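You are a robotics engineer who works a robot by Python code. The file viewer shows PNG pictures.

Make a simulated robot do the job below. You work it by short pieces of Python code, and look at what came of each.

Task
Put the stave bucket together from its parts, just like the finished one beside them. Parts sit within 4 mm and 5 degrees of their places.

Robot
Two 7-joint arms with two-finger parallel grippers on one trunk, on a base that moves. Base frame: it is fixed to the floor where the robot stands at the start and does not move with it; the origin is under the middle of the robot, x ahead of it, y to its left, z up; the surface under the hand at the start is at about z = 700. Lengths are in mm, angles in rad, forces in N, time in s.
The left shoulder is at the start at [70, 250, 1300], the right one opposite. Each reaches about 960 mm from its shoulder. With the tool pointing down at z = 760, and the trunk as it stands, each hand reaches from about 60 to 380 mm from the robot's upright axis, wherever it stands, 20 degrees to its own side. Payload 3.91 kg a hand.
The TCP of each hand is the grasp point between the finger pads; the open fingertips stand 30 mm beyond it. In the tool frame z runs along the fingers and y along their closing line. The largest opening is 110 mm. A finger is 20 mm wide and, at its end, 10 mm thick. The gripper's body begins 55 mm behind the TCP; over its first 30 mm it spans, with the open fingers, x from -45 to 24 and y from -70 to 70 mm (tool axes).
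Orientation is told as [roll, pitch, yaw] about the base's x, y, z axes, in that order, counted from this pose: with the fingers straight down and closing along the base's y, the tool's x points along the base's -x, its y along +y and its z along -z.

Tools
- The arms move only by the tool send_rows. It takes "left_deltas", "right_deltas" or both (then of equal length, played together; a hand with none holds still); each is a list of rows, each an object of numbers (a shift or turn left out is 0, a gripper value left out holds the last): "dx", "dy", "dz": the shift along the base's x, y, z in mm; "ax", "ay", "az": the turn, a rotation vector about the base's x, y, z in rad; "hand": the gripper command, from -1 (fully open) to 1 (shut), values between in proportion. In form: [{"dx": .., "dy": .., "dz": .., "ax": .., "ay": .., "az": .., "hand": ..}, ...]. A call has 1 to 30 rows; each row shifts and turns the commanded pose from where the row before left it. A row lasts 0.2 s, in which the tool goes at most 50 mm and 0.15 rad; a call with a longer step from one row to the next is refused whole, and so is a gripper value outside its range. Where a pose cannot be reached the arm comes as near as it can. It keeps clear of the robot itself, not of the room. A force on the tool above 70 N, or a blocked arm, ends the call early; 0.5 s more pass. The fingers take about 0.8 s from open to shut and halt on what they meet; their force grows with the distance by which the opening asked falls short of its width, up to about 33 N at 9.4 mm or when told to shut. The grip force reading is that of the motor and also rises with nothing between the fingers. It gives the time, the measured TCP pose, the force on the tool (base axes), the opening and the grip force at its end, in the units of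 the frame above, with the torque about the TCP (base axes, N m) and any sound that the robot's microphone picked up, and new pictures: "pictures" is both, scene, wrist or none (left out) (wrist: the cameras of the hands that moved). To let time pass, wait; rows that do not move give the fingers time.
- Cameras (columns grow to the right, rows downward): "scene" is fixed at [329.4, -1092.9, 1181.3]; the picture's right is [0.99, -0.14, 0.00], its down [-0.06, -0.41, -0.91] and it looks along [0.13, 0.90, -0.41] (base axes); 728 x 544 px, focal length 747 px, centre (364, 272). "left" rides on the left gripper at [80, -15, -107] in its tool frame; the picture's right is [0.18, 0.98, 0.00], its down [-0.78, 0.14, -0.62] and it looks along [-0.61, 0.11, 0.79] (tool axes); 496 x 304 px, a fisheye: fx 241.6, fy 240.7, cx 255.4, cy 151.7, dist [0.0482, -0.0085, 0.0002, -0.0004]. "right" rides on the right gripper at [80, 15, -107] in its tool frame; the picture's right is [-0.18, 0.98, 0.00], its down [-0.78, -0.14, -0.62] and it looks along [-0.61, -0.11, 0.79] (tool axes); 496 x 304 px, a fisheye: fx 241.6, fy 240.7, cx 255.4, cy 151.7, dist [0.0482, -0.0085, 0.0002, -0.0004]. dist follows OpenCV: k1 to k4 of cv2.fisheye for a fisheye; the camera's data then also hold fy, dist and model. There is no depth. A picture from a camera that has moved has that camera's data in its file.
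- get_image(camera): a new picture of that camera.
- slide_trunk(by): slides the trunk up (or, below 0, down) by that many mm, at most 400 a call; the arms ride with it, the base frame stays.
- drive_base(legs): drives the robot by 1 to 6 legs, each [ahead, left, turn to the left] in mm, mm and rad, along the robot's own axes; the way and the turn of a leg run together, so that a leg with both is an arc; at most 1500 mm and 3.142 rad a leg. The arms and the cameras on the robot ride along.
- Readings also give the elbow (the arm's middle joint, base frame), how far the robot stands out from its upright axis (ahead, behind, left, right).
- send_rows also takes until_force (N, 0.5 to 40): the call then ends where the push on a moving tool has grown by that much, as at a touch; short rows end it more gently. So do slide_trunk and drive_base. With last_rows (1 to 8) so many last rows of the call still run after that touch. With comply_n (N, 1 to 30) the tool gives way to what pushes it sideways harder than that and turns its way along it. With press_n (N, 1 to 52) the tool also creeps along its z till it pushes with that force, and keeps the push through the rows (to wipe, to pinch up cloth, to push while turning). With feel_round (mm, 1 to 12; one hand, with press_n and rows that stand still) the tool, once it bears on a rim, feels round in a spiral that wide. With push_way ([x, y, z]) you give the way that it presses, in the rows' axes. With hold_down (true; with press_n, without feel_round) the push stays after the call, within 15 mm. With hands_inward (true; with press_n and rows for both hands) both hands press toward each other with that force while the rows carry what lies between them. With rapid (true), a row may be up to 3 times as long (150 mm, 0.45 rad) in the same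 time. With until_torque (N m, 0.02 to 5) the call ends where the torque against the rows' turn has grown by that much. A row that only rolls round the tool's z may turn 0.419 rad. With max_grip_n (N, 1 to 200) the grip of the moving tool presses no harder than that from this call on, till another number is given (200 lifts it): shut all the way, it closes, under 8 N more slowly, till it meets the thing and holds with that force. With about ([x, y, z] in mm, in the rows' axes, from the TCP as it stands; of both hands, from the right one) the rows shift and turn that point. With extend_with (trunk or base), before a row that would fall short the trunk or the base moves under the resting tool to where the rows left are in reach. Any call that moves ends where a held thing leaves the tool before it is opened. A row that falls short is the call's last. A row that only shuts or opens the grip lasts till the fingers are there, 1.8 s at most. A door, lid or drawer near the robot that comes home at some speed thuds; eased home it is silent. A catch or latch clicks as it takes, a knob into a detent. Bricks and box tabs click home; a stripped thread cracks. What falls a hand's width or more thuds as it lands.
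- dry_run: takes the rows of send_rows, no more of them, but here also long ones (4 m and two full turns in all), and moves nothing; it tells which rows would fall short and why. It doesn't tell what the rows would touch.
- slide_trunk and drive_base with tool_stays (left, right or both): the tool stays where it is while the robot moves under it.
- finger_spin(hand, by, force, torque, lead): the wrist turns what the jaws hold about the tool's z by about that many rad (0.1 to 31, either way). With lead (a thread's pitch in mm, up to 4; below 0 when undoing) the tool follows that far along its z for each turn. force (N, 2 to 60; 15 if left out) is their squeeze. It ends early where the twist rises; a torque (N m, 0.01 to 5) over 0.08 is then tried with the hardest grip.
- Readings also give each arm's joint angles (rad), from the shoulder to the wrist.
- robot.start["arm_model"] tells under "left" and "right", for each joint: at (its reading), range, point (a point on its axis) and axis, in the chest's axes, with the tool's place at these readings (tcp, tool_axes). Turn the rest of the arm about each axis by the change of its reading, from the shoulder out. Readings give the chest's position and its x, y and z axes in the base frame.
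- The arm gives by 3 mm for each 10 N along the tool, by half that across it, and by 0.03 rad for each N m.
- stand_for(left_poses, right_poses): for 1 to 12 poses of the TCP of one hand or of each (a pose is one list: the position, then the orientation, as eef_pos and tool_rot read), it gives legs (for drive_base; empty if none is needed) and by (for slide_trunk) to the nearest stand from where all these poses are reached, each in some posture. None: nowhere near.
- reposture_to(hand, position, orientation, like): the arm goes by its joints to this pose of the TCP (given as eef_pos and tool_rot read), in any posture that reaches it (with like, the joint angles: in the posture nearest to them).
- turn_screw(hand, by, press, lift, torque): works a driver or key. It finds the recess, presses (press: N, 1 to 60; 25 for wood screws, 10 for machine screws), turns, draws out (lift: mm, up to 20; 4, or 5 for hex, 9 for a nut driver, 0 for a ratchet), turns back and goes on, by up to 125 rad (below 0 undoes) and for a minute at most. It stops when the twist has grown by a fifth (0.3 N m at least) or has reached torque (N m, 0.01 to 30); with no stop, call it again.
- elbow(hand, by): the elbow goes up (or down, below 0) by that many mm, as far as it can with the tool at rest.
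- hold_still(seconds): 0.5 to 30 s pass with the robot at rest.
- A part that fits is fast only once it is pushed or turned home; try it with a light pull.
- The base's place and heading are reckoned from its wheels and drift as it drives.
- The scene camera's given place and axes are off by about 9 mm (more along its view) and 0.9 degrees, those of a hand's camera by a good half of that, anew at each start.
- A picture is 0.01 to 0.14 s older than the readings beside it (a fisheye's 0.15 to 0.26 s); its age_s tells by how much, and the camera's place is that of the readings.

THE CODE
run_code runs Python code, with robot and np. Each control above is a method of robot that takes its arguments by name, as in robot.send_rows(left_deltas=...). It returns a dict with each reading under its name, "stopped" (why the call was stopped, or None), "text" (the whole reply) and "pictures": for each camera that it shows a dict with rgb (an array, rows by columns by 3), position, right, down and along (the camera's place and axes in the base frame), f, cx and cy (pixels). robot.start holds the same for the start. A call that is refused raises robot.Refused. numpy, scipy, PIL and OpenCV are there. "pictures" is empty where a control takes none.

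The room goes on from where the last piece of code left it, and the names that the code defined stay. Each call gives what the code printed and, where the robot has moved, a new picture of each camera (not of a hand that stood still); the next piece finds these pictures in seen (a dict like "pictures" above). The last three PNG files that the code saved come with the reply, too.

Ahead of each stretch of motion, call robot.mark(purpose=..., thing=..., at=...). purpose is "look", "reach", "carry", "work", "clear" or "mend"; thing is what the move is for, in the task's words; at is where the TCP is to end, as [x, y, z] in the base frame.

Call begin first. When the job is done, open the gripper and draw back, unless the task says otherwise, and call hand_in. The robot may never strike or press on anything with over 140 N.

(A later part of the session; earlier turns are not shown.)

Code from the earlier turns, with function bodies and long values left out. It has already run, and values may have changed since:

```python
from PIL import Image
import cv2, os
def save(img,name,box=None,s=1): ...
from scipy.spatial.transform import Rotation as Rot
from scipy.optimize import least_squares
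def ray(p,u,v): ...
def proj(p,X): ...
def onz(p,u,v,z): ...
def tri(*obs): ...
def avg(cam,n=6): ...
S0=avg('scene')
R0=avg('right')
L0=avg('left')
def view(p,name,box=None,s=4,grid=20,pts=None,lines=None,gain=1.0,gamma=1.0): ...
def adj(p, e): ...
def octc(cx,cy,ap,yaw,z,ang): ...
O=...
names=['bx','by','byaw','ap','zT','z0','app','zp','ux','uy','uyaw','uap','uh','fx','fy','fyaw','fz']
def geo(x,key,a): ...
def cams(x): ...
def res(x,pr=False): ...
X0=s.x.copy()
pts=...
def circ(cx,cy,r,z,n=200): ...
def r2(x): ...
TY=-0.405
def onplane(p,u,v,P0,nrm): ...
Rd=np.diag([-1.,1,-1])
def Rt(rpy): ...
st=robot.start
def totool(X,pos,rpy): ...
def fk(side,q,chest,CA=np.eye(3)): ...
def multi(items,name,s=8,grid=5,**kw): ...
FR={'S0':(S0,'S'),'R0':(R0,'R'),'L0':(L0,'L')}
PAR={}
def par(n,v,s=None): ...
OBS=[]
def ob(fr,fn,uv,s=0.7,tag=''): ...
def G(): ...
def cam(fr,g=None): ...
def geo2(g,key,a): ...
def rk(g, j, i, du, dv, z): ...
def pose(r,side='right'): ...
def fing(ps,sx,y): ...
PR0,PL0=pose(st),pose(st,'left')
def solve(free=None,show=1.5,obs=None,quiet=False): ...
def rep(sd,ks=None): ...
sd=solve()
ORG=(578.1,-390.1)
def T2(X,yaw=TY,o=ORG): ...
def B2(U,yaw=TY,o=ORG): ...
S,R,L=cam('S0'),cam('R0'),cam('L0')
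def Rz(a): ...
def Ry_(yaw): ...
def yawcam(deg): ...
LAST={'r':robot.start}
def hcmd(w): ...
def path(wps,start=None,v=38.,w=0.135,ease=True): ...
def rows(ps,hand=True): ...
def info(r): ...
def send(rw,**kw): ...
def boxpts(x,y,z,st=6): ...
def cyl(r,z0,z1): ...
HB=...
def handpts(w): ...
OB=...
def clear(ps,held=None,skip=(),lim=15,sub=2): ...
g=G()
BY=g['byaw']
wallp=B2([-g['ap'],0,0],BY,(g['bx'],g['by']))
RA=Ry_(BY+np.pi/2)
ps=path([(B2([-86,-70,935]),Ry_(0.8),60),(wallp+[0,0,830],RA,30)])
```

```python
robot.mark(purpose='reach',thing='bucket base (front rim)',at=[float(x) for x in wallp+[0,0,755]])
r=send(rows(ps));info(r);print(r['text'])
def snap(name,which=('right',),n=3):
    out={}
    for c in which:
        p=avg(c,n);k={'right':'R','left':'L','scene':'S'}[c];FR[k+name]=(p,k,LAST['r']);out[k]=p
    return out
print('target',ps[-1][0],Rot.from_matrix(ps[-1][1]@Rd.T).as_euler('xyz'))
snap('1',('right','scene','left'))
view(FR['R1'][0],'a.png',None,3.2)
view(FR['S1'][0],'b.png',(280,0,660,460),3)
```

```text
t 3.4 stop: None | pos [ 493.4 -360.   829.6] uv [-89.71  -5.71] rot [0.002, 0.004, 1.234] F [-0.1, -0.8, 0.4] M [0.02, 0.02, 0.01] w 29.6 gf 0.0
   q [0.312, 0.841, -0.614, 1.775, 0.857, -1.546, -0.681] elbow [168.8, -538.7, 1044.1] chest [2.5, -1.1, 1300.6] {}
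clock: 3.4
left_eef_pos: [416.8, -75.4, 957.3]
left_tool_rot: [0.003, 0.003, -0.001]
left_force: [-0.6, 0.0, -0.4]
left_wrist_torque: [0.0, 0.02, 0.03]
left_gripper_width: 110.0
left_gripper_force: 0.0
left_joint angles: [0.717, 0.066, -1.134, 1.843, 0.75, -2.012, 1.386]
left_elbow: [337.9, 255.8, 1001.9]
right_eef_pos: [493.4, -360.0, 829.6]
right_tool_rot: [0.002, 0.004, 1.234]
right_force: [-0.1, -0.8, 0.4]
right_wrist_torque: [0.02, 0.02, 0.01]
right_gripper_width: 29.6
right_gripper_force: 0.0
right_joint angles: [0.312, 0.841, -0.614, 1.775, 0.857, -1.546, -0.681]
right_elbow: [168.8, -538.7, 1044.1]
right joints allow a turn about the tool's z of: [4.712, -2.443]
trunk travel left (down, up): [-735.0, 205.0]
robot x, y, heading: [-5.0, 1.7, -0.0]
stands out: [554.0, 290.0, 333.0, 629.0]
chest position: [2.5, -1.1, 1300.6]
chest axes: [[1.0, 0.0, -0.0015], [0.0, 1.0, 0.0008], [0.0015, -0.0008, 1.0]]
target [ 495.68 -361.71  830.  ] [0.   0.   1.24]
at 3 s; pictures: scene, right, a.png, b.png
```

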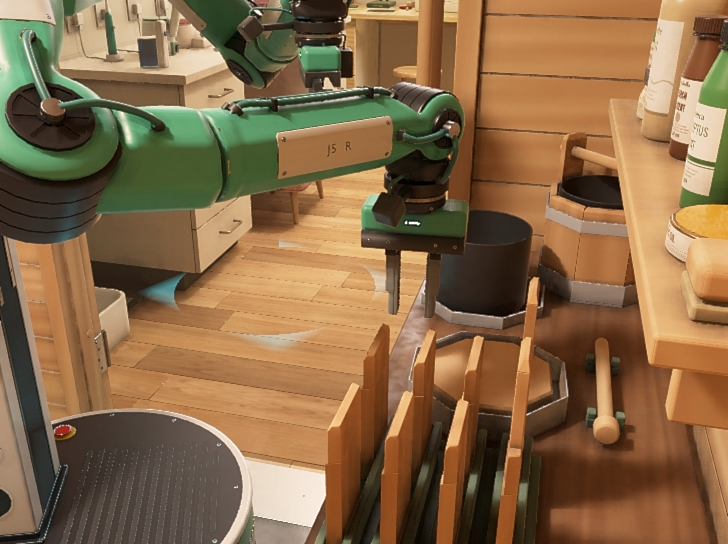

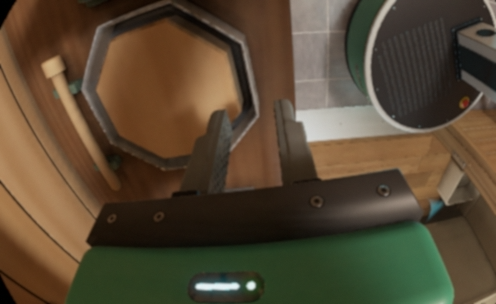

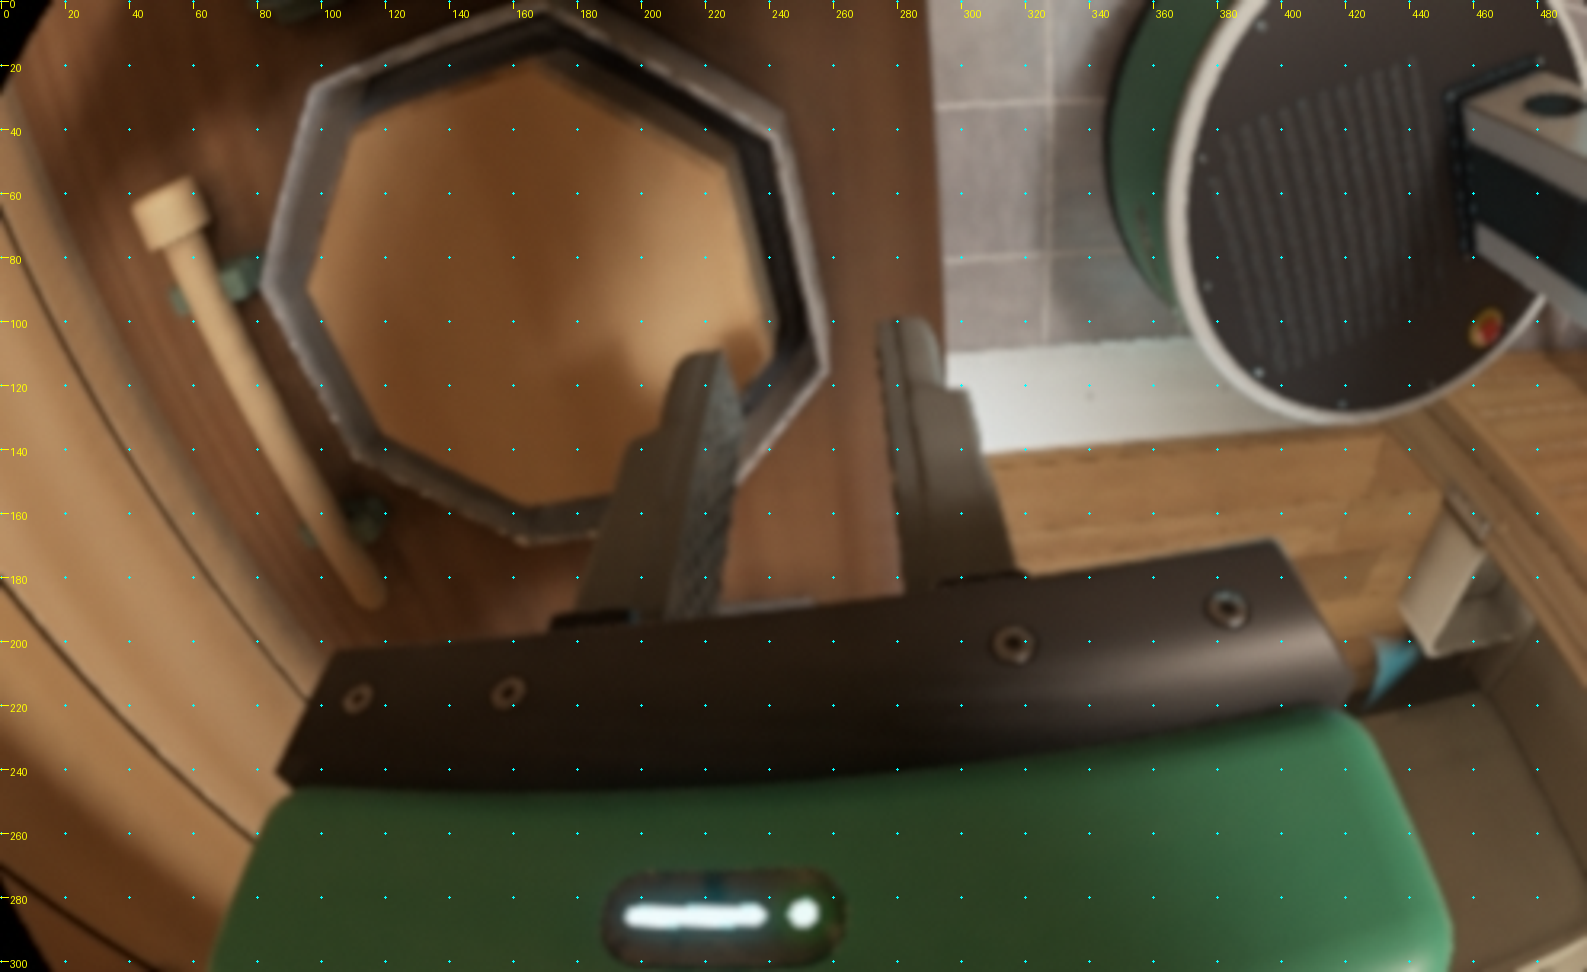

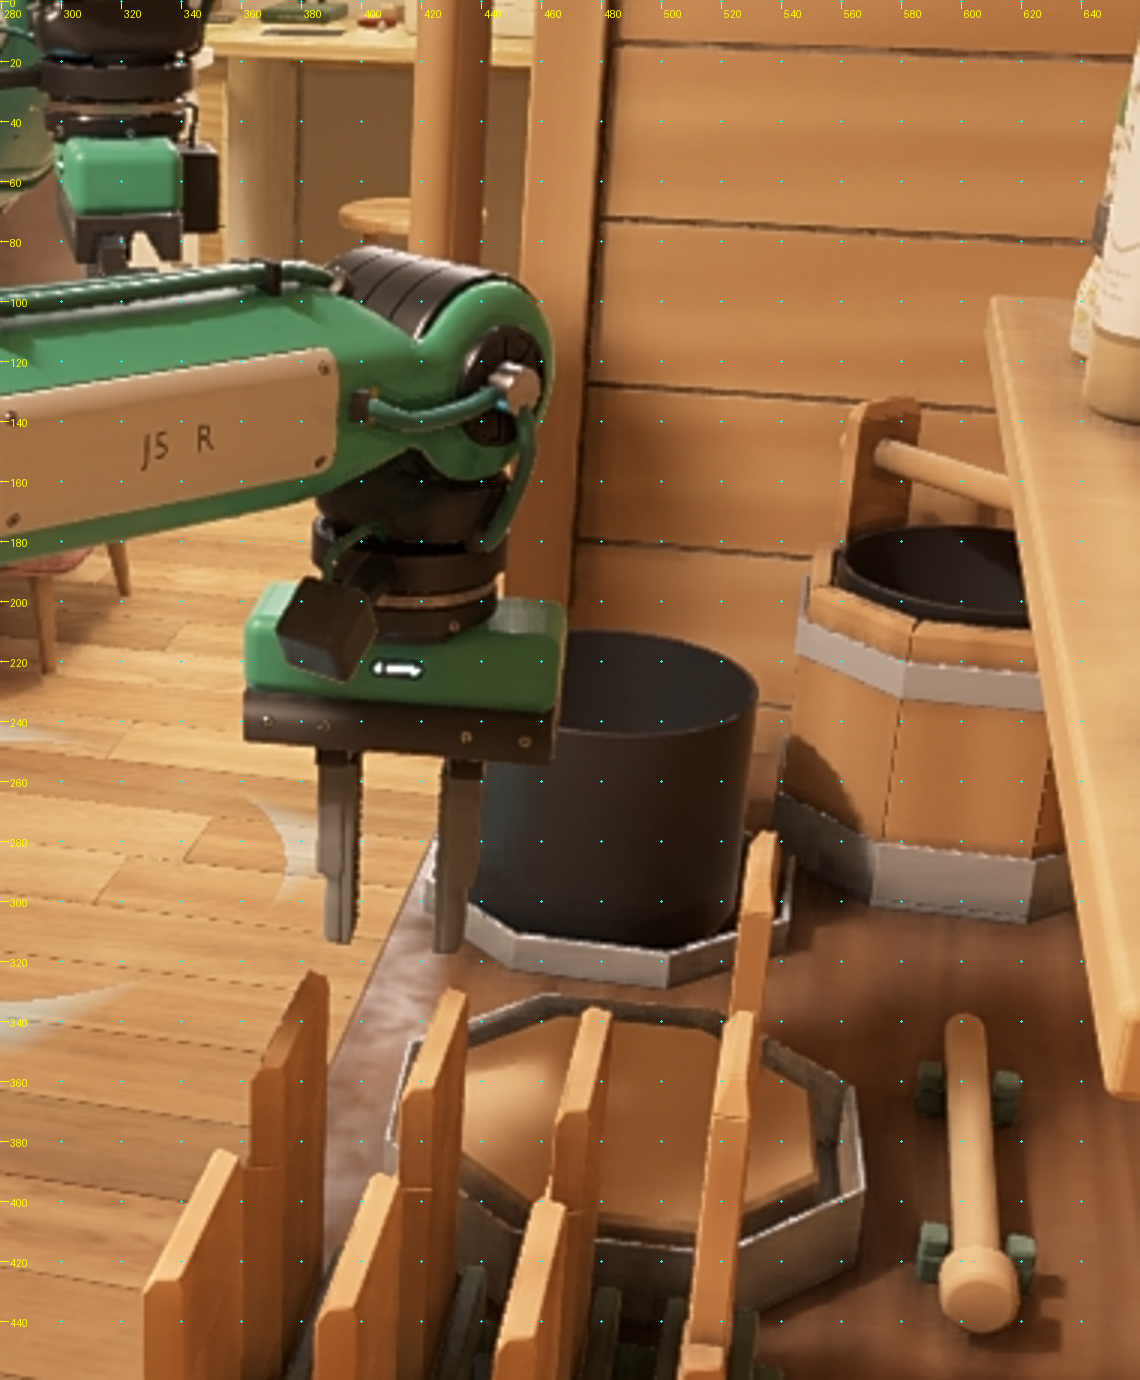

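```python
g=G();c=cam('R1')
angs=np.arange(9)*45+22.5
ln=[proj(c,[geo2(g,k,a) for a in angs]) for k in('hoopT','plate')]
view(FR['R1'][0],'a.png',(70,0,300,180),7,grid=10,gamma=.6,pts=np.concatenate(ln))
multi([(FR['S1'][0],(375,270,445,325)),(FR['S1'][0],(520,340,580,430))],'b.png',s=10,grid=10,gamma=.8)
```

```text
at 3 s; pictures: a.png, b.png
```

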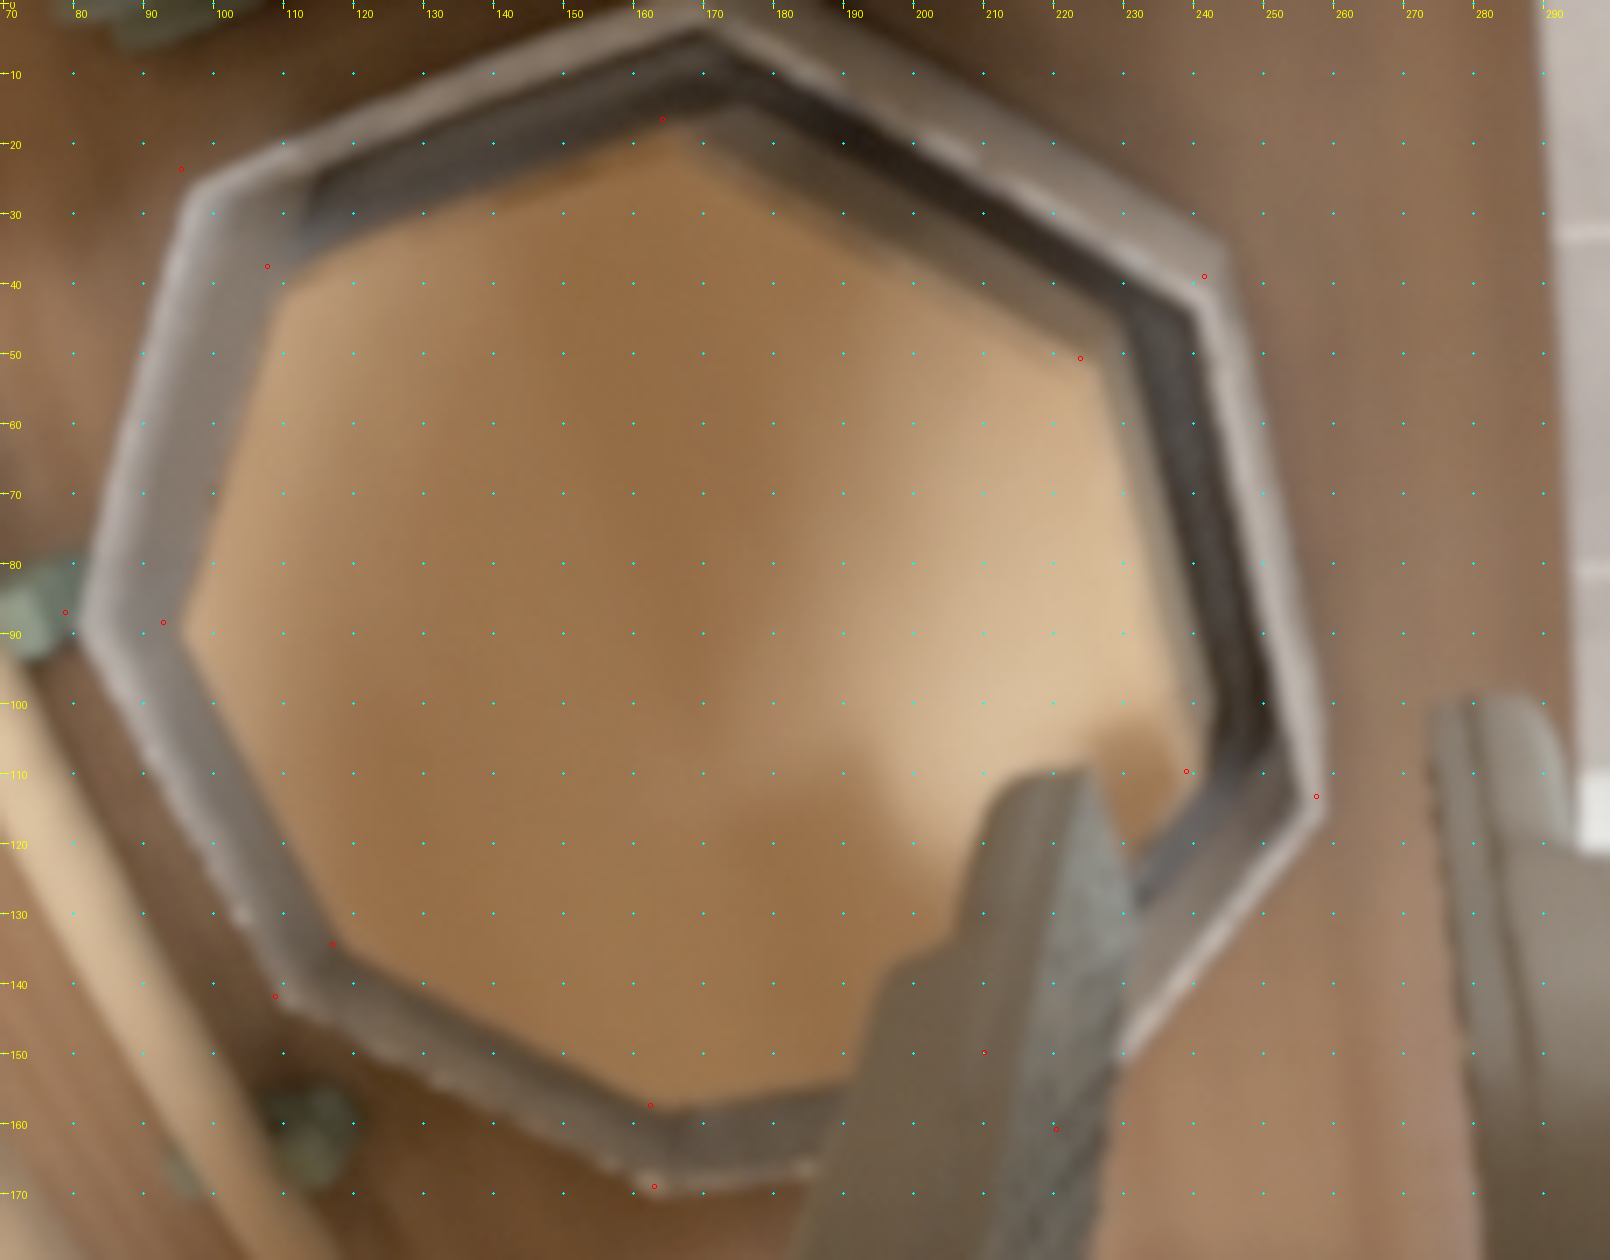

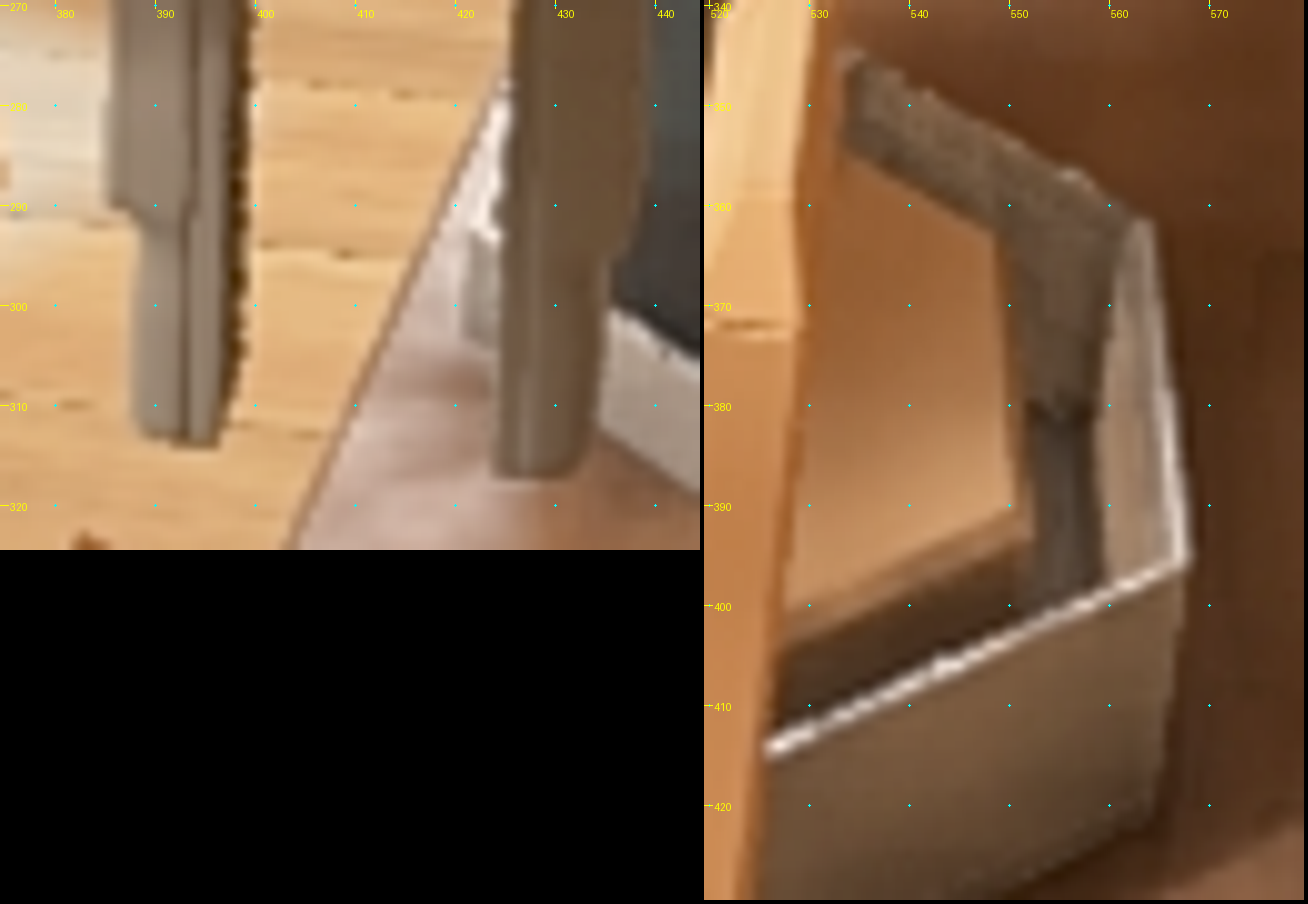

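```python
from scipy.ndimage import map_coordinates, gaussian_filter1d
def seg(fa,fb,n=7): return lambda g:np.linspace(fa(g),fb(g),n)
def findedge(fr,fn,mode='step',rng=2.5,t=(.15,.85),n=6,g=None,sign=0):
    g=g or G();c=cam(fr,g);X=fn(g);A,B=X[0],X[-1];img=FR[fr][0]['rgb'].astype(float);out=[];st_=[]
    for f in np.linspace(*t,n):
        h=(t[1]-t[0])/n/2
        q=proj(c,[A+(B-A)*(f+k*h) for k in(-1,-.5,0,.5,1)]);d=q[-1]-q[0];d/=np.linalg.norm(d);nr=np.array([-d[1],d[0]])
        if q[2,0]<3 or q[2,1]<2 or q[2,0]>img.shape[1]-4 or q[2,1]>img.shape[0]-3: continue
        s_=np.arange(-rng-3,rng+3.01,.1);Pn=q[:,None]+s_[None,:,None]*nr
        pr=np.stack([map_coordinates(img[...,k],[Pn[...,1],Pn[...,0]],order=1,mode='nearest').mean(0) for k in range(3)],1)
        if mode=='step':
            dd=gaussian_filter1d(pr,6,axis=0,order=1);v=np.linalg.norm(dd,axis=1)
            if sign: v=v*(np.sign(dd.sum(1))==sign)
        elif mode=='red': v=np.abs(gaussian_filter1d((pr[:,0]-pr[:,2])/(pr.sum(1)+30),6,order=1))*300
        elif mode=='ridge': v=-gaussian_filter1d(pr[:,2]+.5*pr[:,1],8,order=2)*10
        m=np.abs(s_)<=rng;i=np.argmax(np.where(m,v,-1e9))
        if abs(s_[i])>rng-.15: continue
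        out.append(q[2]+s_[i]*nr);st_.append(v[i])
    return np.array(out),np.array(st_)
def addedge(fr,fn,mode='step',s=.8,tag='',obs=None,minst=0.15,**kw):
    q,st_=findedge(fr,fn,mode,**kw)
    if len(q): q=q[st_>minst]
    if len(q)>=2: (OBS if obs is None else obs).append((fr,fn,q,s*np.sqrt(len(q)/2),tag))
    return q
def oside(key,a): return seg(lambda g:geo2(g,key,a-22.5),lambda g:geo2(g,key,a+22.5))
n0=len(OBS)
for a,uv in {-22.5:(97.5,27),22.5:(81.5,89),67.5:(110.5,142.5),112.5:(163.5,169.5),157.5:(257.5,114.5),202.5:(241,42)}.items():
    ob('R1',lambda g,a=a:geo2(g,'hoopT',a if a<0 else a),uv,.8,f'h{a}')
OBS[n0:]=[]
cs=proj(cam('R1'),[geo2(G(),'hoopT',a) for a in angs[:8]]);print(dict(zip(angs,cs.round(0).tolist())))
```

```text
{np.float64(22.5): [109.0, 142.0], np.float64(67.5): [163.0, 169.0], np.float64(112.5): [220.0, 161.0], np.float64(157.5): [258.0, 113.0], np.float64(202.5): [242.0, 39.0], np.float64(247.5): [166.0, -5.0], np.float64(292.5): [95.0, 24.0], np.float64(337.5): [79.0, 87.0]}
at 3 s; pictures: none, as the robot has not moved
```

```python
n0=len(OBS)
for a,uv in {292.5:(97.5,27),337.5:(81.5,89),22.5:(110.5,142.5),67.5:(163.5,169.5),157.5:(257.5,114.5),202.5:(241,42)}.items():
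    ob('R1',lambda g,a=a:geo2(g,'hoopT',a),uv,.8,f'h{a}')
for a,uv in {292.5:(110,40.5),337.5:(95.5,90),22.5:(118,135),67.5:(163.5,157.7),157.5:(240,110.5),202.5:(225.5,52.5),247.5:(164.5,19.5)}.items():
    ob('R1',lambda g,a=a:geo2(g,'plate',a),uv,.8,f'p{a}')
PR1=pose(FR['R1'][2]);w1=FR['R1'][2]['right_gripper_width']/2
for sx,y,uv in[(1,-w1,(225.5,108.7)),(-1,-w1,(233,133)),(1,w1,(273.5,100))]: ob('R1',fing(PR1,sx,y),uv,.8,'tipR')
ob('S1',fing(PR1,1,w1),(396.3,314.3),.6,'t');ob('S1',fing(PR1,1,-w1),(423.6,317.2),.6,'t')
sd=solve(show=2);rep(sd,[k for k in sd if k[0]!='d'])
# sub-pixel rim lines
n1=len(OBS);allq={}
for fr,lst in {'R1':[(0,{}),(45,{}),(135,dict(t=(.5,.9))),(180,{}),(225,{}),(270,dict(t=(.4,.9))),(315,{})],
 'R0':[(a,{}) for a in(0,135,180,225,270,315)],'L0':[(a,{}) for a in(135,180,225,270,315)],
 'S0':[(0,{}),(45,dict(t=(.1,.6))),(90,{}),(135,dict(t=(.1,.5))),(180,dict(t=(.3,.9))),(270,dict(t=(.5,.85))),(315,dict(t=(.3,.9)))]}.items():
    for a,kw in lst:
        q=addedge(fr,oside('hoopT',a),'ridge',.6,f'rim{a}',rng=2,**kw);allq.setdefault(fr,[]).extend(q)
for fr,lst in {'R1':[(0,{}),(45,{}),(315,{})],'R0':[(0,dict(t=(.1,.6))),(315,{})],'L0':[(0,{}),(315,{})],'S0':[(45,dict(t=(.1,.5))),(90,dict(t=(.1,.6))),(135,dict(t=(.1,.7)))]}.items():
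    for a,kw in lst:
        q=addedge(fr,oside('plate',a),'step',.6,f'pl{a}',rng=2,**kw);allq.setdefault(fr,[]).extend(q)
sd=solve(show=1.5);rep(sd,[k for k in sd if k[0]!='d'])
multi([(FR['R1'][0],(70,0,270,180),dict(pts=allq['R1'])),(S0,(400,320,580,430),dict(pts=allq['S0'])),(R0,(280,40,400,150),dict(pts=allq['R0'])),(L0,(25,55,130,165),dict(pts=allq['L0']))],'a.png',s=4,grid=20)
```

```text
off R0 hoopT 202.5 [ 2.17 -0.48]
  off R0 plate 202.5 [2.09 0.65]
S0=0.5±1.0; S1=-9.2±1.1; S2=-10.4±2.2; S3=-0.0044±0.0012; S4=0.0018±0.0013; S5=-0.0015±0.0017; R0=3.1±0.5; R1=1.0±0.6; R2=2.2±0.8; R3=-0.0062±0.0025; R4=-0.0041±0.0021; R5=0.0032±0.0019; L0=1.8±0.6; L1=4.3±0.7; L2=0.7±0.9; L3=-0.0007±0.0028; L4=0.0092±0.0028; L5=0.0012±0.0021; bx=579.0±0.6; by=-388.3±0.5; byaw=-0.3307±0.0028; ap=87.3±0.3; zT=731.8±1.0; z0=698.3±1.1; app=70.8±0.4; zp=731.1±1.0; ux=647.4±0.9; uy=-145.3±1.0; uyaw=-0.3944±0.0074; uap=85.2±0.5; uh=17.7±0.7; fx=840.6±1.6; fy=-104.5±2.0; fyaw=-0.4035±0.0147; fz=807.8±1.2; kx=413.0±0.5; ky=-549.1±0.5; kyaw=-0.4056±0.0045; kdu=45.6±0.4; kdv=108.7±0.7; sw=58.7±0.6; kz=846.4±0.8; ftip=30.1±0.5; fw=9.6±0.2
  off R0 hoopT 202.5 [ 2.1  -0.47]
  off R0 hoopT -67.5 [-1.66 -2.1 ]
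  off L0 hoopT 202.5 [-1.54  0.2 ]
  off L0 hoopT -67.5 [0.6  1.86]
  off R0 plate 202.5 [2.05 0.57]
  off L0 plate -67.5 [0.54 2.04]
  off R0 uT 292.5 [-0.09  1.62]
  off R0 tipR [-1.75  0.42]
  off R0 tipR [-1.68  0.99]
  off R1 tipR [ 0.99 -1.89]
  off R1 tipR [ 0.42 -1.74]
S0=0.1±1.0; S1=-9.1±1.0; S2=-11.5±2.0; S3=-0.0046±0.0012; S4=0.0023±0.0013; S5=-0.0017±0.0015; R0=3.6±0.5; R1=1.1±0.6; R2=1.0±0.7; R3=-0.0067±0.0021; R4=-0.0055±0.0019; R5=0.0030±0.0018; L0=1.6±0.5; L1=4.2±0.7; L2=0.6±0.9; L3=-0.0009±0.0027; L4=0.0106±0.0023; L5=0.0019±0.0019; bx=579.3±0.5; by=-388.1±0.4; byaw=-0.3310±0.0027; ap=87.5±0.2; zT=731.3±0.9; z0=697.8±1.0; app=71.1±0.3; zp=730.8±0.9; ux=647.8±0.8; uy=-144.9±0.9; uyaw=-0.3937±0.0073; uap=85.3±0.5; uh=17.8±0.7; fx=841.5±1.5; fy=-103.6±1.9; fyaw=-0.4031±0.0147; fz=807.4±1.2; kx=412.8±0.5; ky=-549.2±0.5; kyaw=-0.4059±0.0045; kdu=45.7±0.4; kdv=109.1±0.7; sw=58.9±0.6; kz=846.2±0.8; ftip=30.1±0.5; fw=9.7±0.2
at 3 s; pictures: a.png
```

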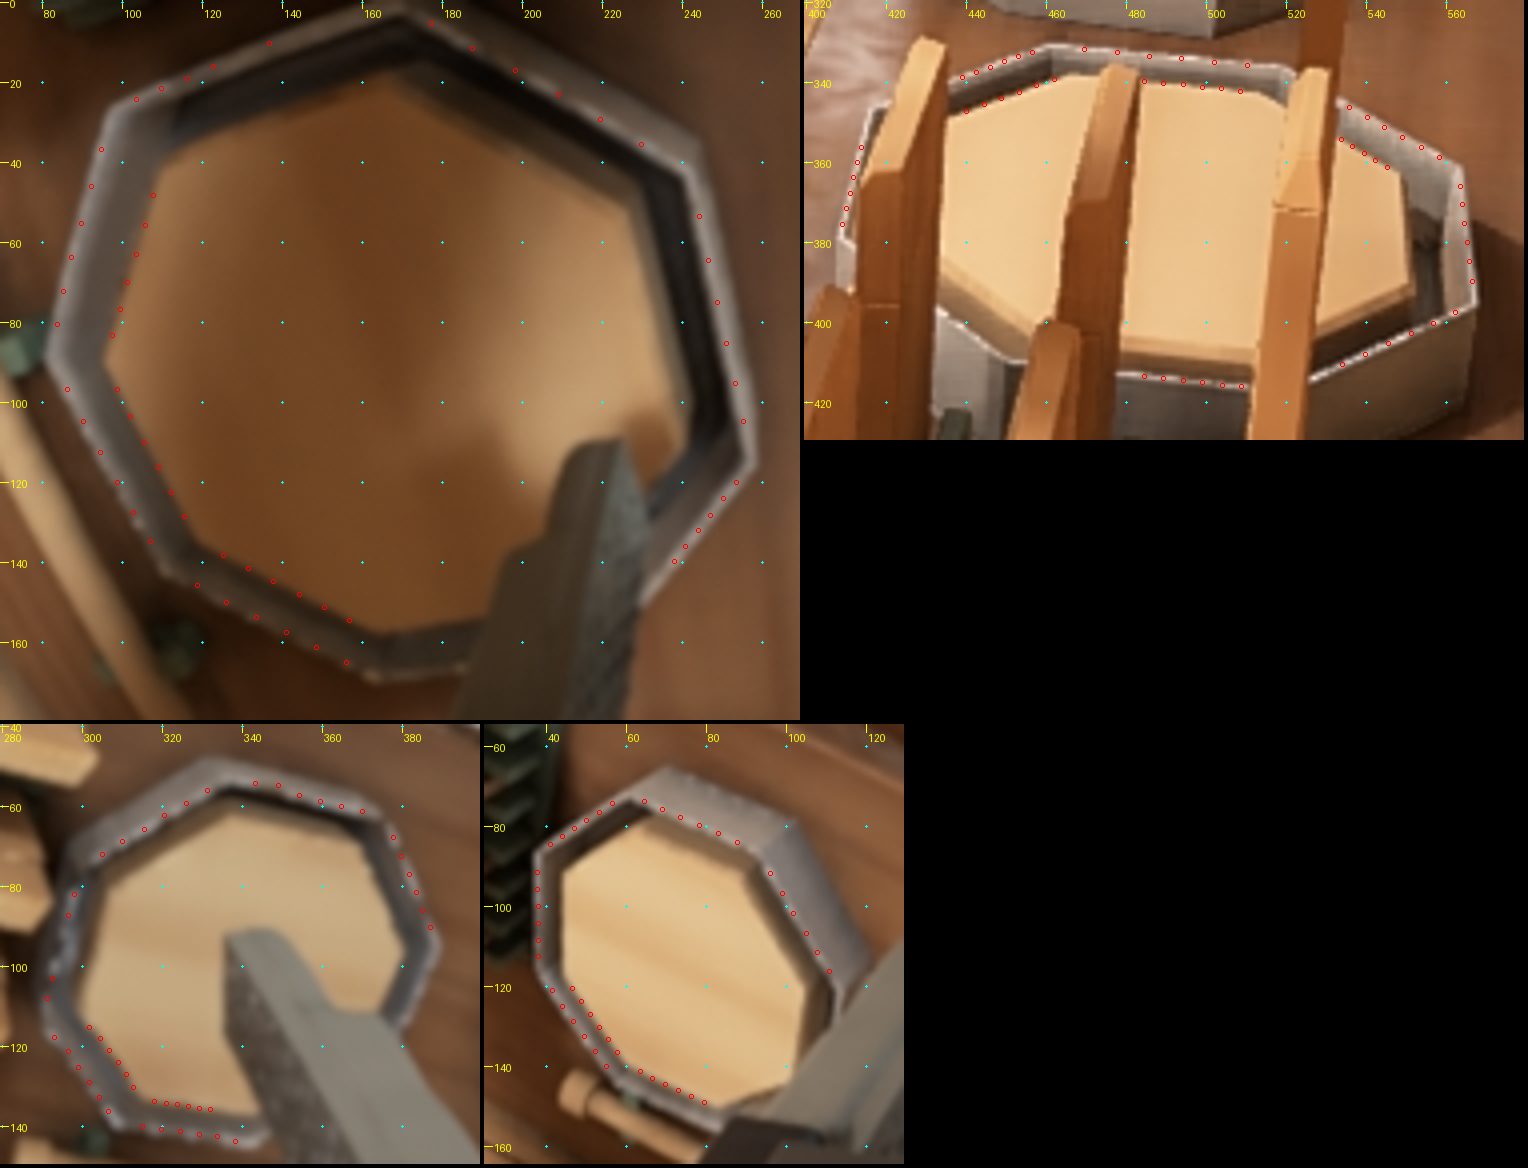

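```python
g=G();BY=g['byaw'];RA=Ry_(BY+np.pi/2)
def onbase(r_,ang,z,t=0,g=None):
    g=g or G();return B2([r_,t,z],g['byaw']+np.radians(ang),(g['bx'],g['by']))
tg=onbase(91.5,180,768)
ps=path([(tg,RA,14)],v=25);clear(ps,lim=20)
r=send(rows(ps));info(r);print('err',pose(r)[0]-tg,Rot.from_matrix(pose(r)[1]@RA.T).as_rotvec()*1000)
snap('2',('right','scene','left'))
g=G();c=cam('R2')
view(FR['R2'][0],'a.png',(160,0,340,200),7,grid=10,gamma=.7,pts=np.concatenate([proj(c,np.linspace(geo2(g,k,157.5),geo2(g,k,202.5),9)) for k in('hoopT','plate')]))
view(FR['S2'][0],'b.png',(360,300,480,420),8,grid=10)
```

```text
rows 4 near: {('cam', 'f0'): (19.6, 4)}
t 4.6 stop: None | pos [ 492.1 -358.7  768.1] uv [-91.41  -5.03] rot [0.001, -0.001, 1.242] F [0.7, -0.1, 0.4] M [-0.01, -0.04, -0.03] w 13.6 gf 0.1
   q [0.283, 0.785, -0.658, 1.648, 0.798, -1.429, -0.731] elbow [164.5, -524.9, 1022.0] chest [2.4, -1.1, 1300.6] {}
err [-0.62 -0.34  0.1 ] [1.27 0.62 2.19]
at 5 s; pictures: scene, right, a.png, b.png
```

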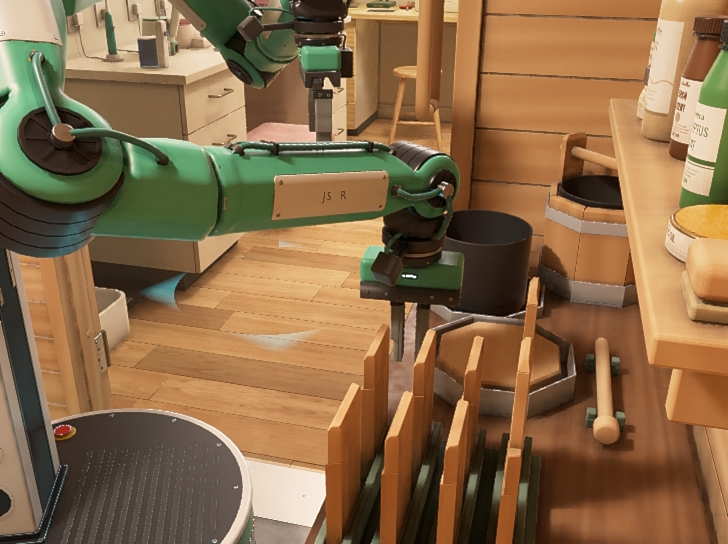

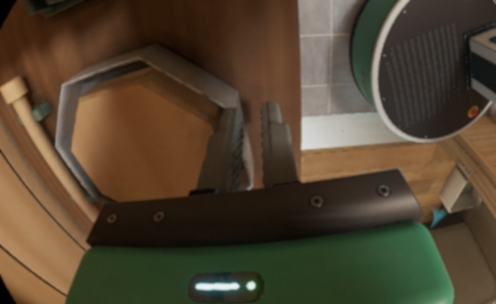

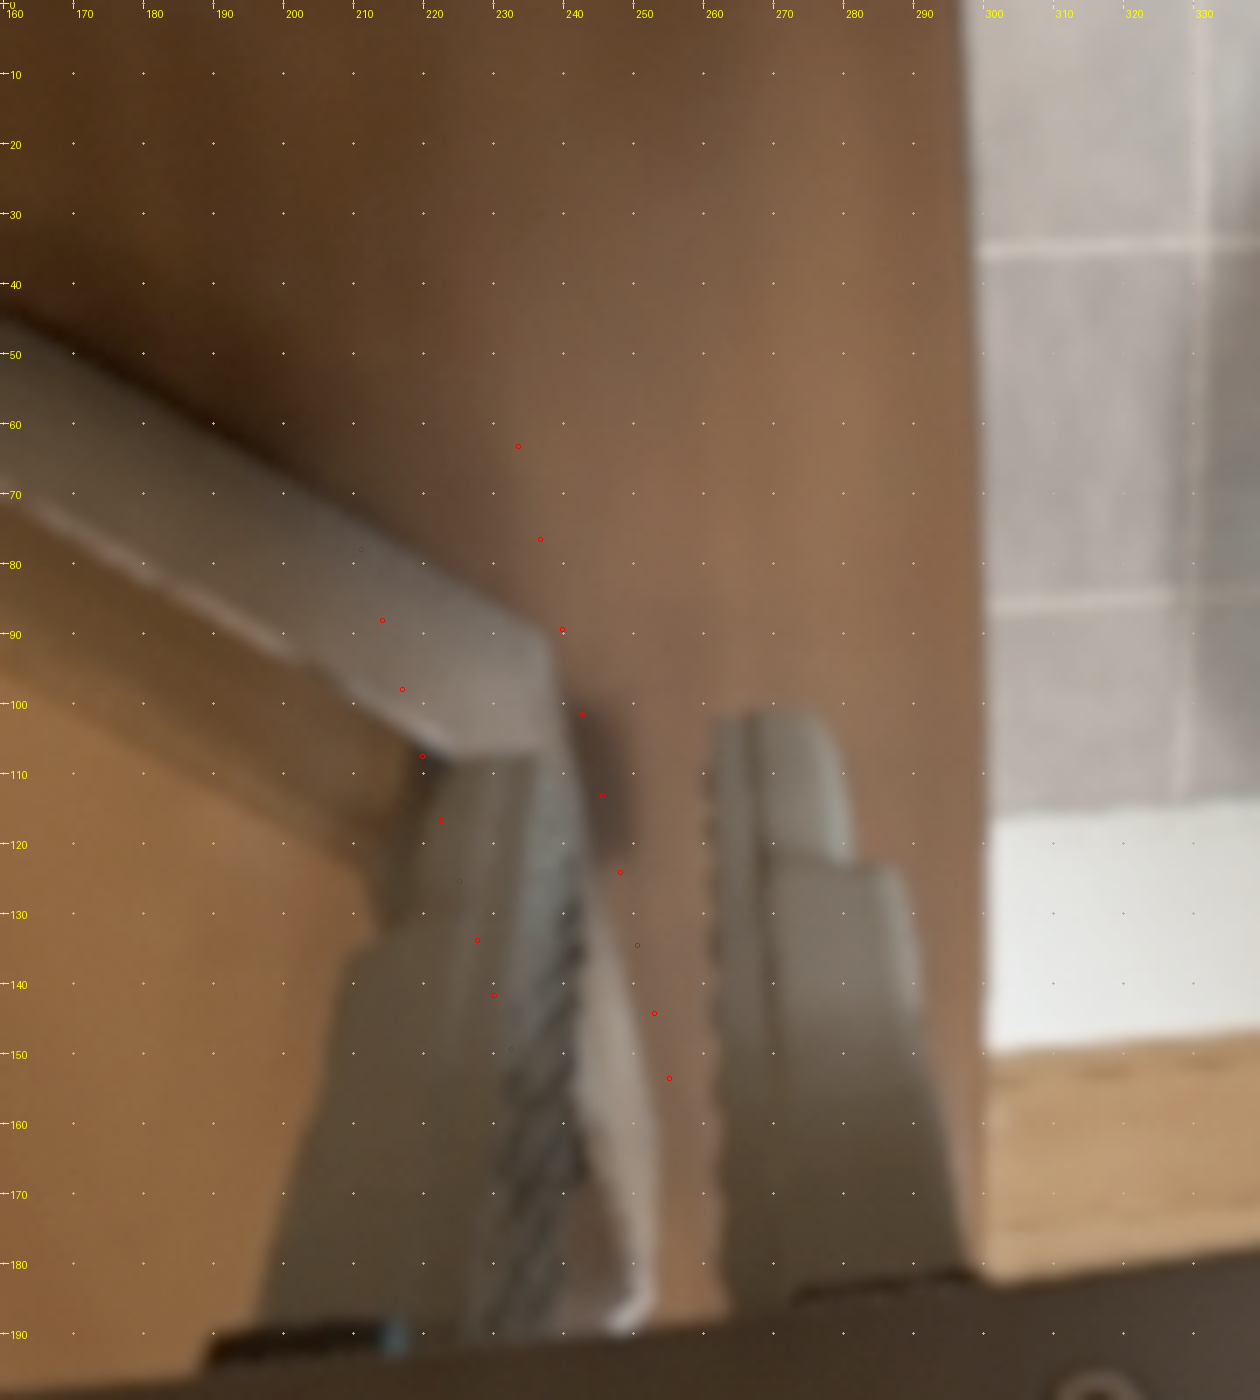

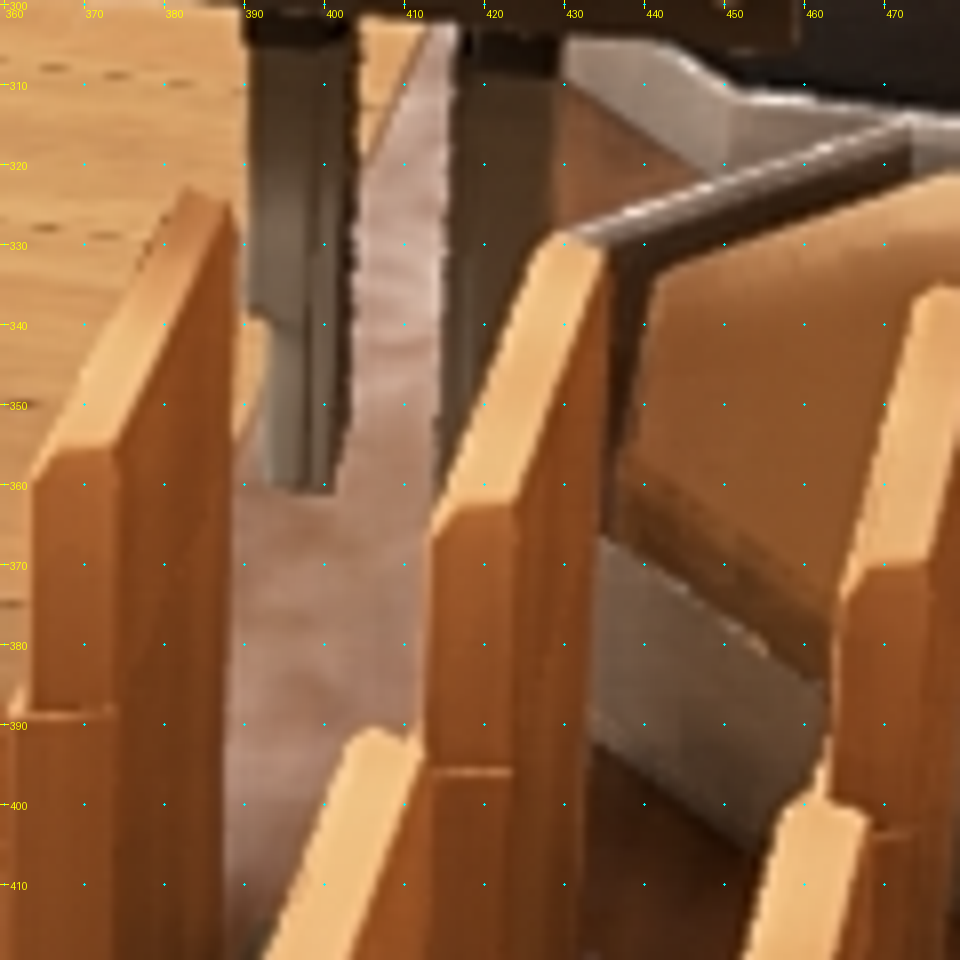

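```python
a=FR['S1'][0]['rgb'].astype(float);b=FR['S2'][0]['rgb'].astype(float)
view(FR['S2'][0],'a.png',(400,260,640,460),6,grid=10)
view(np.clip(np.abs(a-b)*3,0,255).astype(np.uint8),'b.png',(300,100,728,544),2.5,grid=20)
multi([(FR['R2'][0],(0,0,270,215)),(FR['L2'][0],(0,40,200,180))],'c.png',s=4.5,grid=10,gamma=.7)
```

```text
at 5 s; pictures: a.png, b.png, c.png
```

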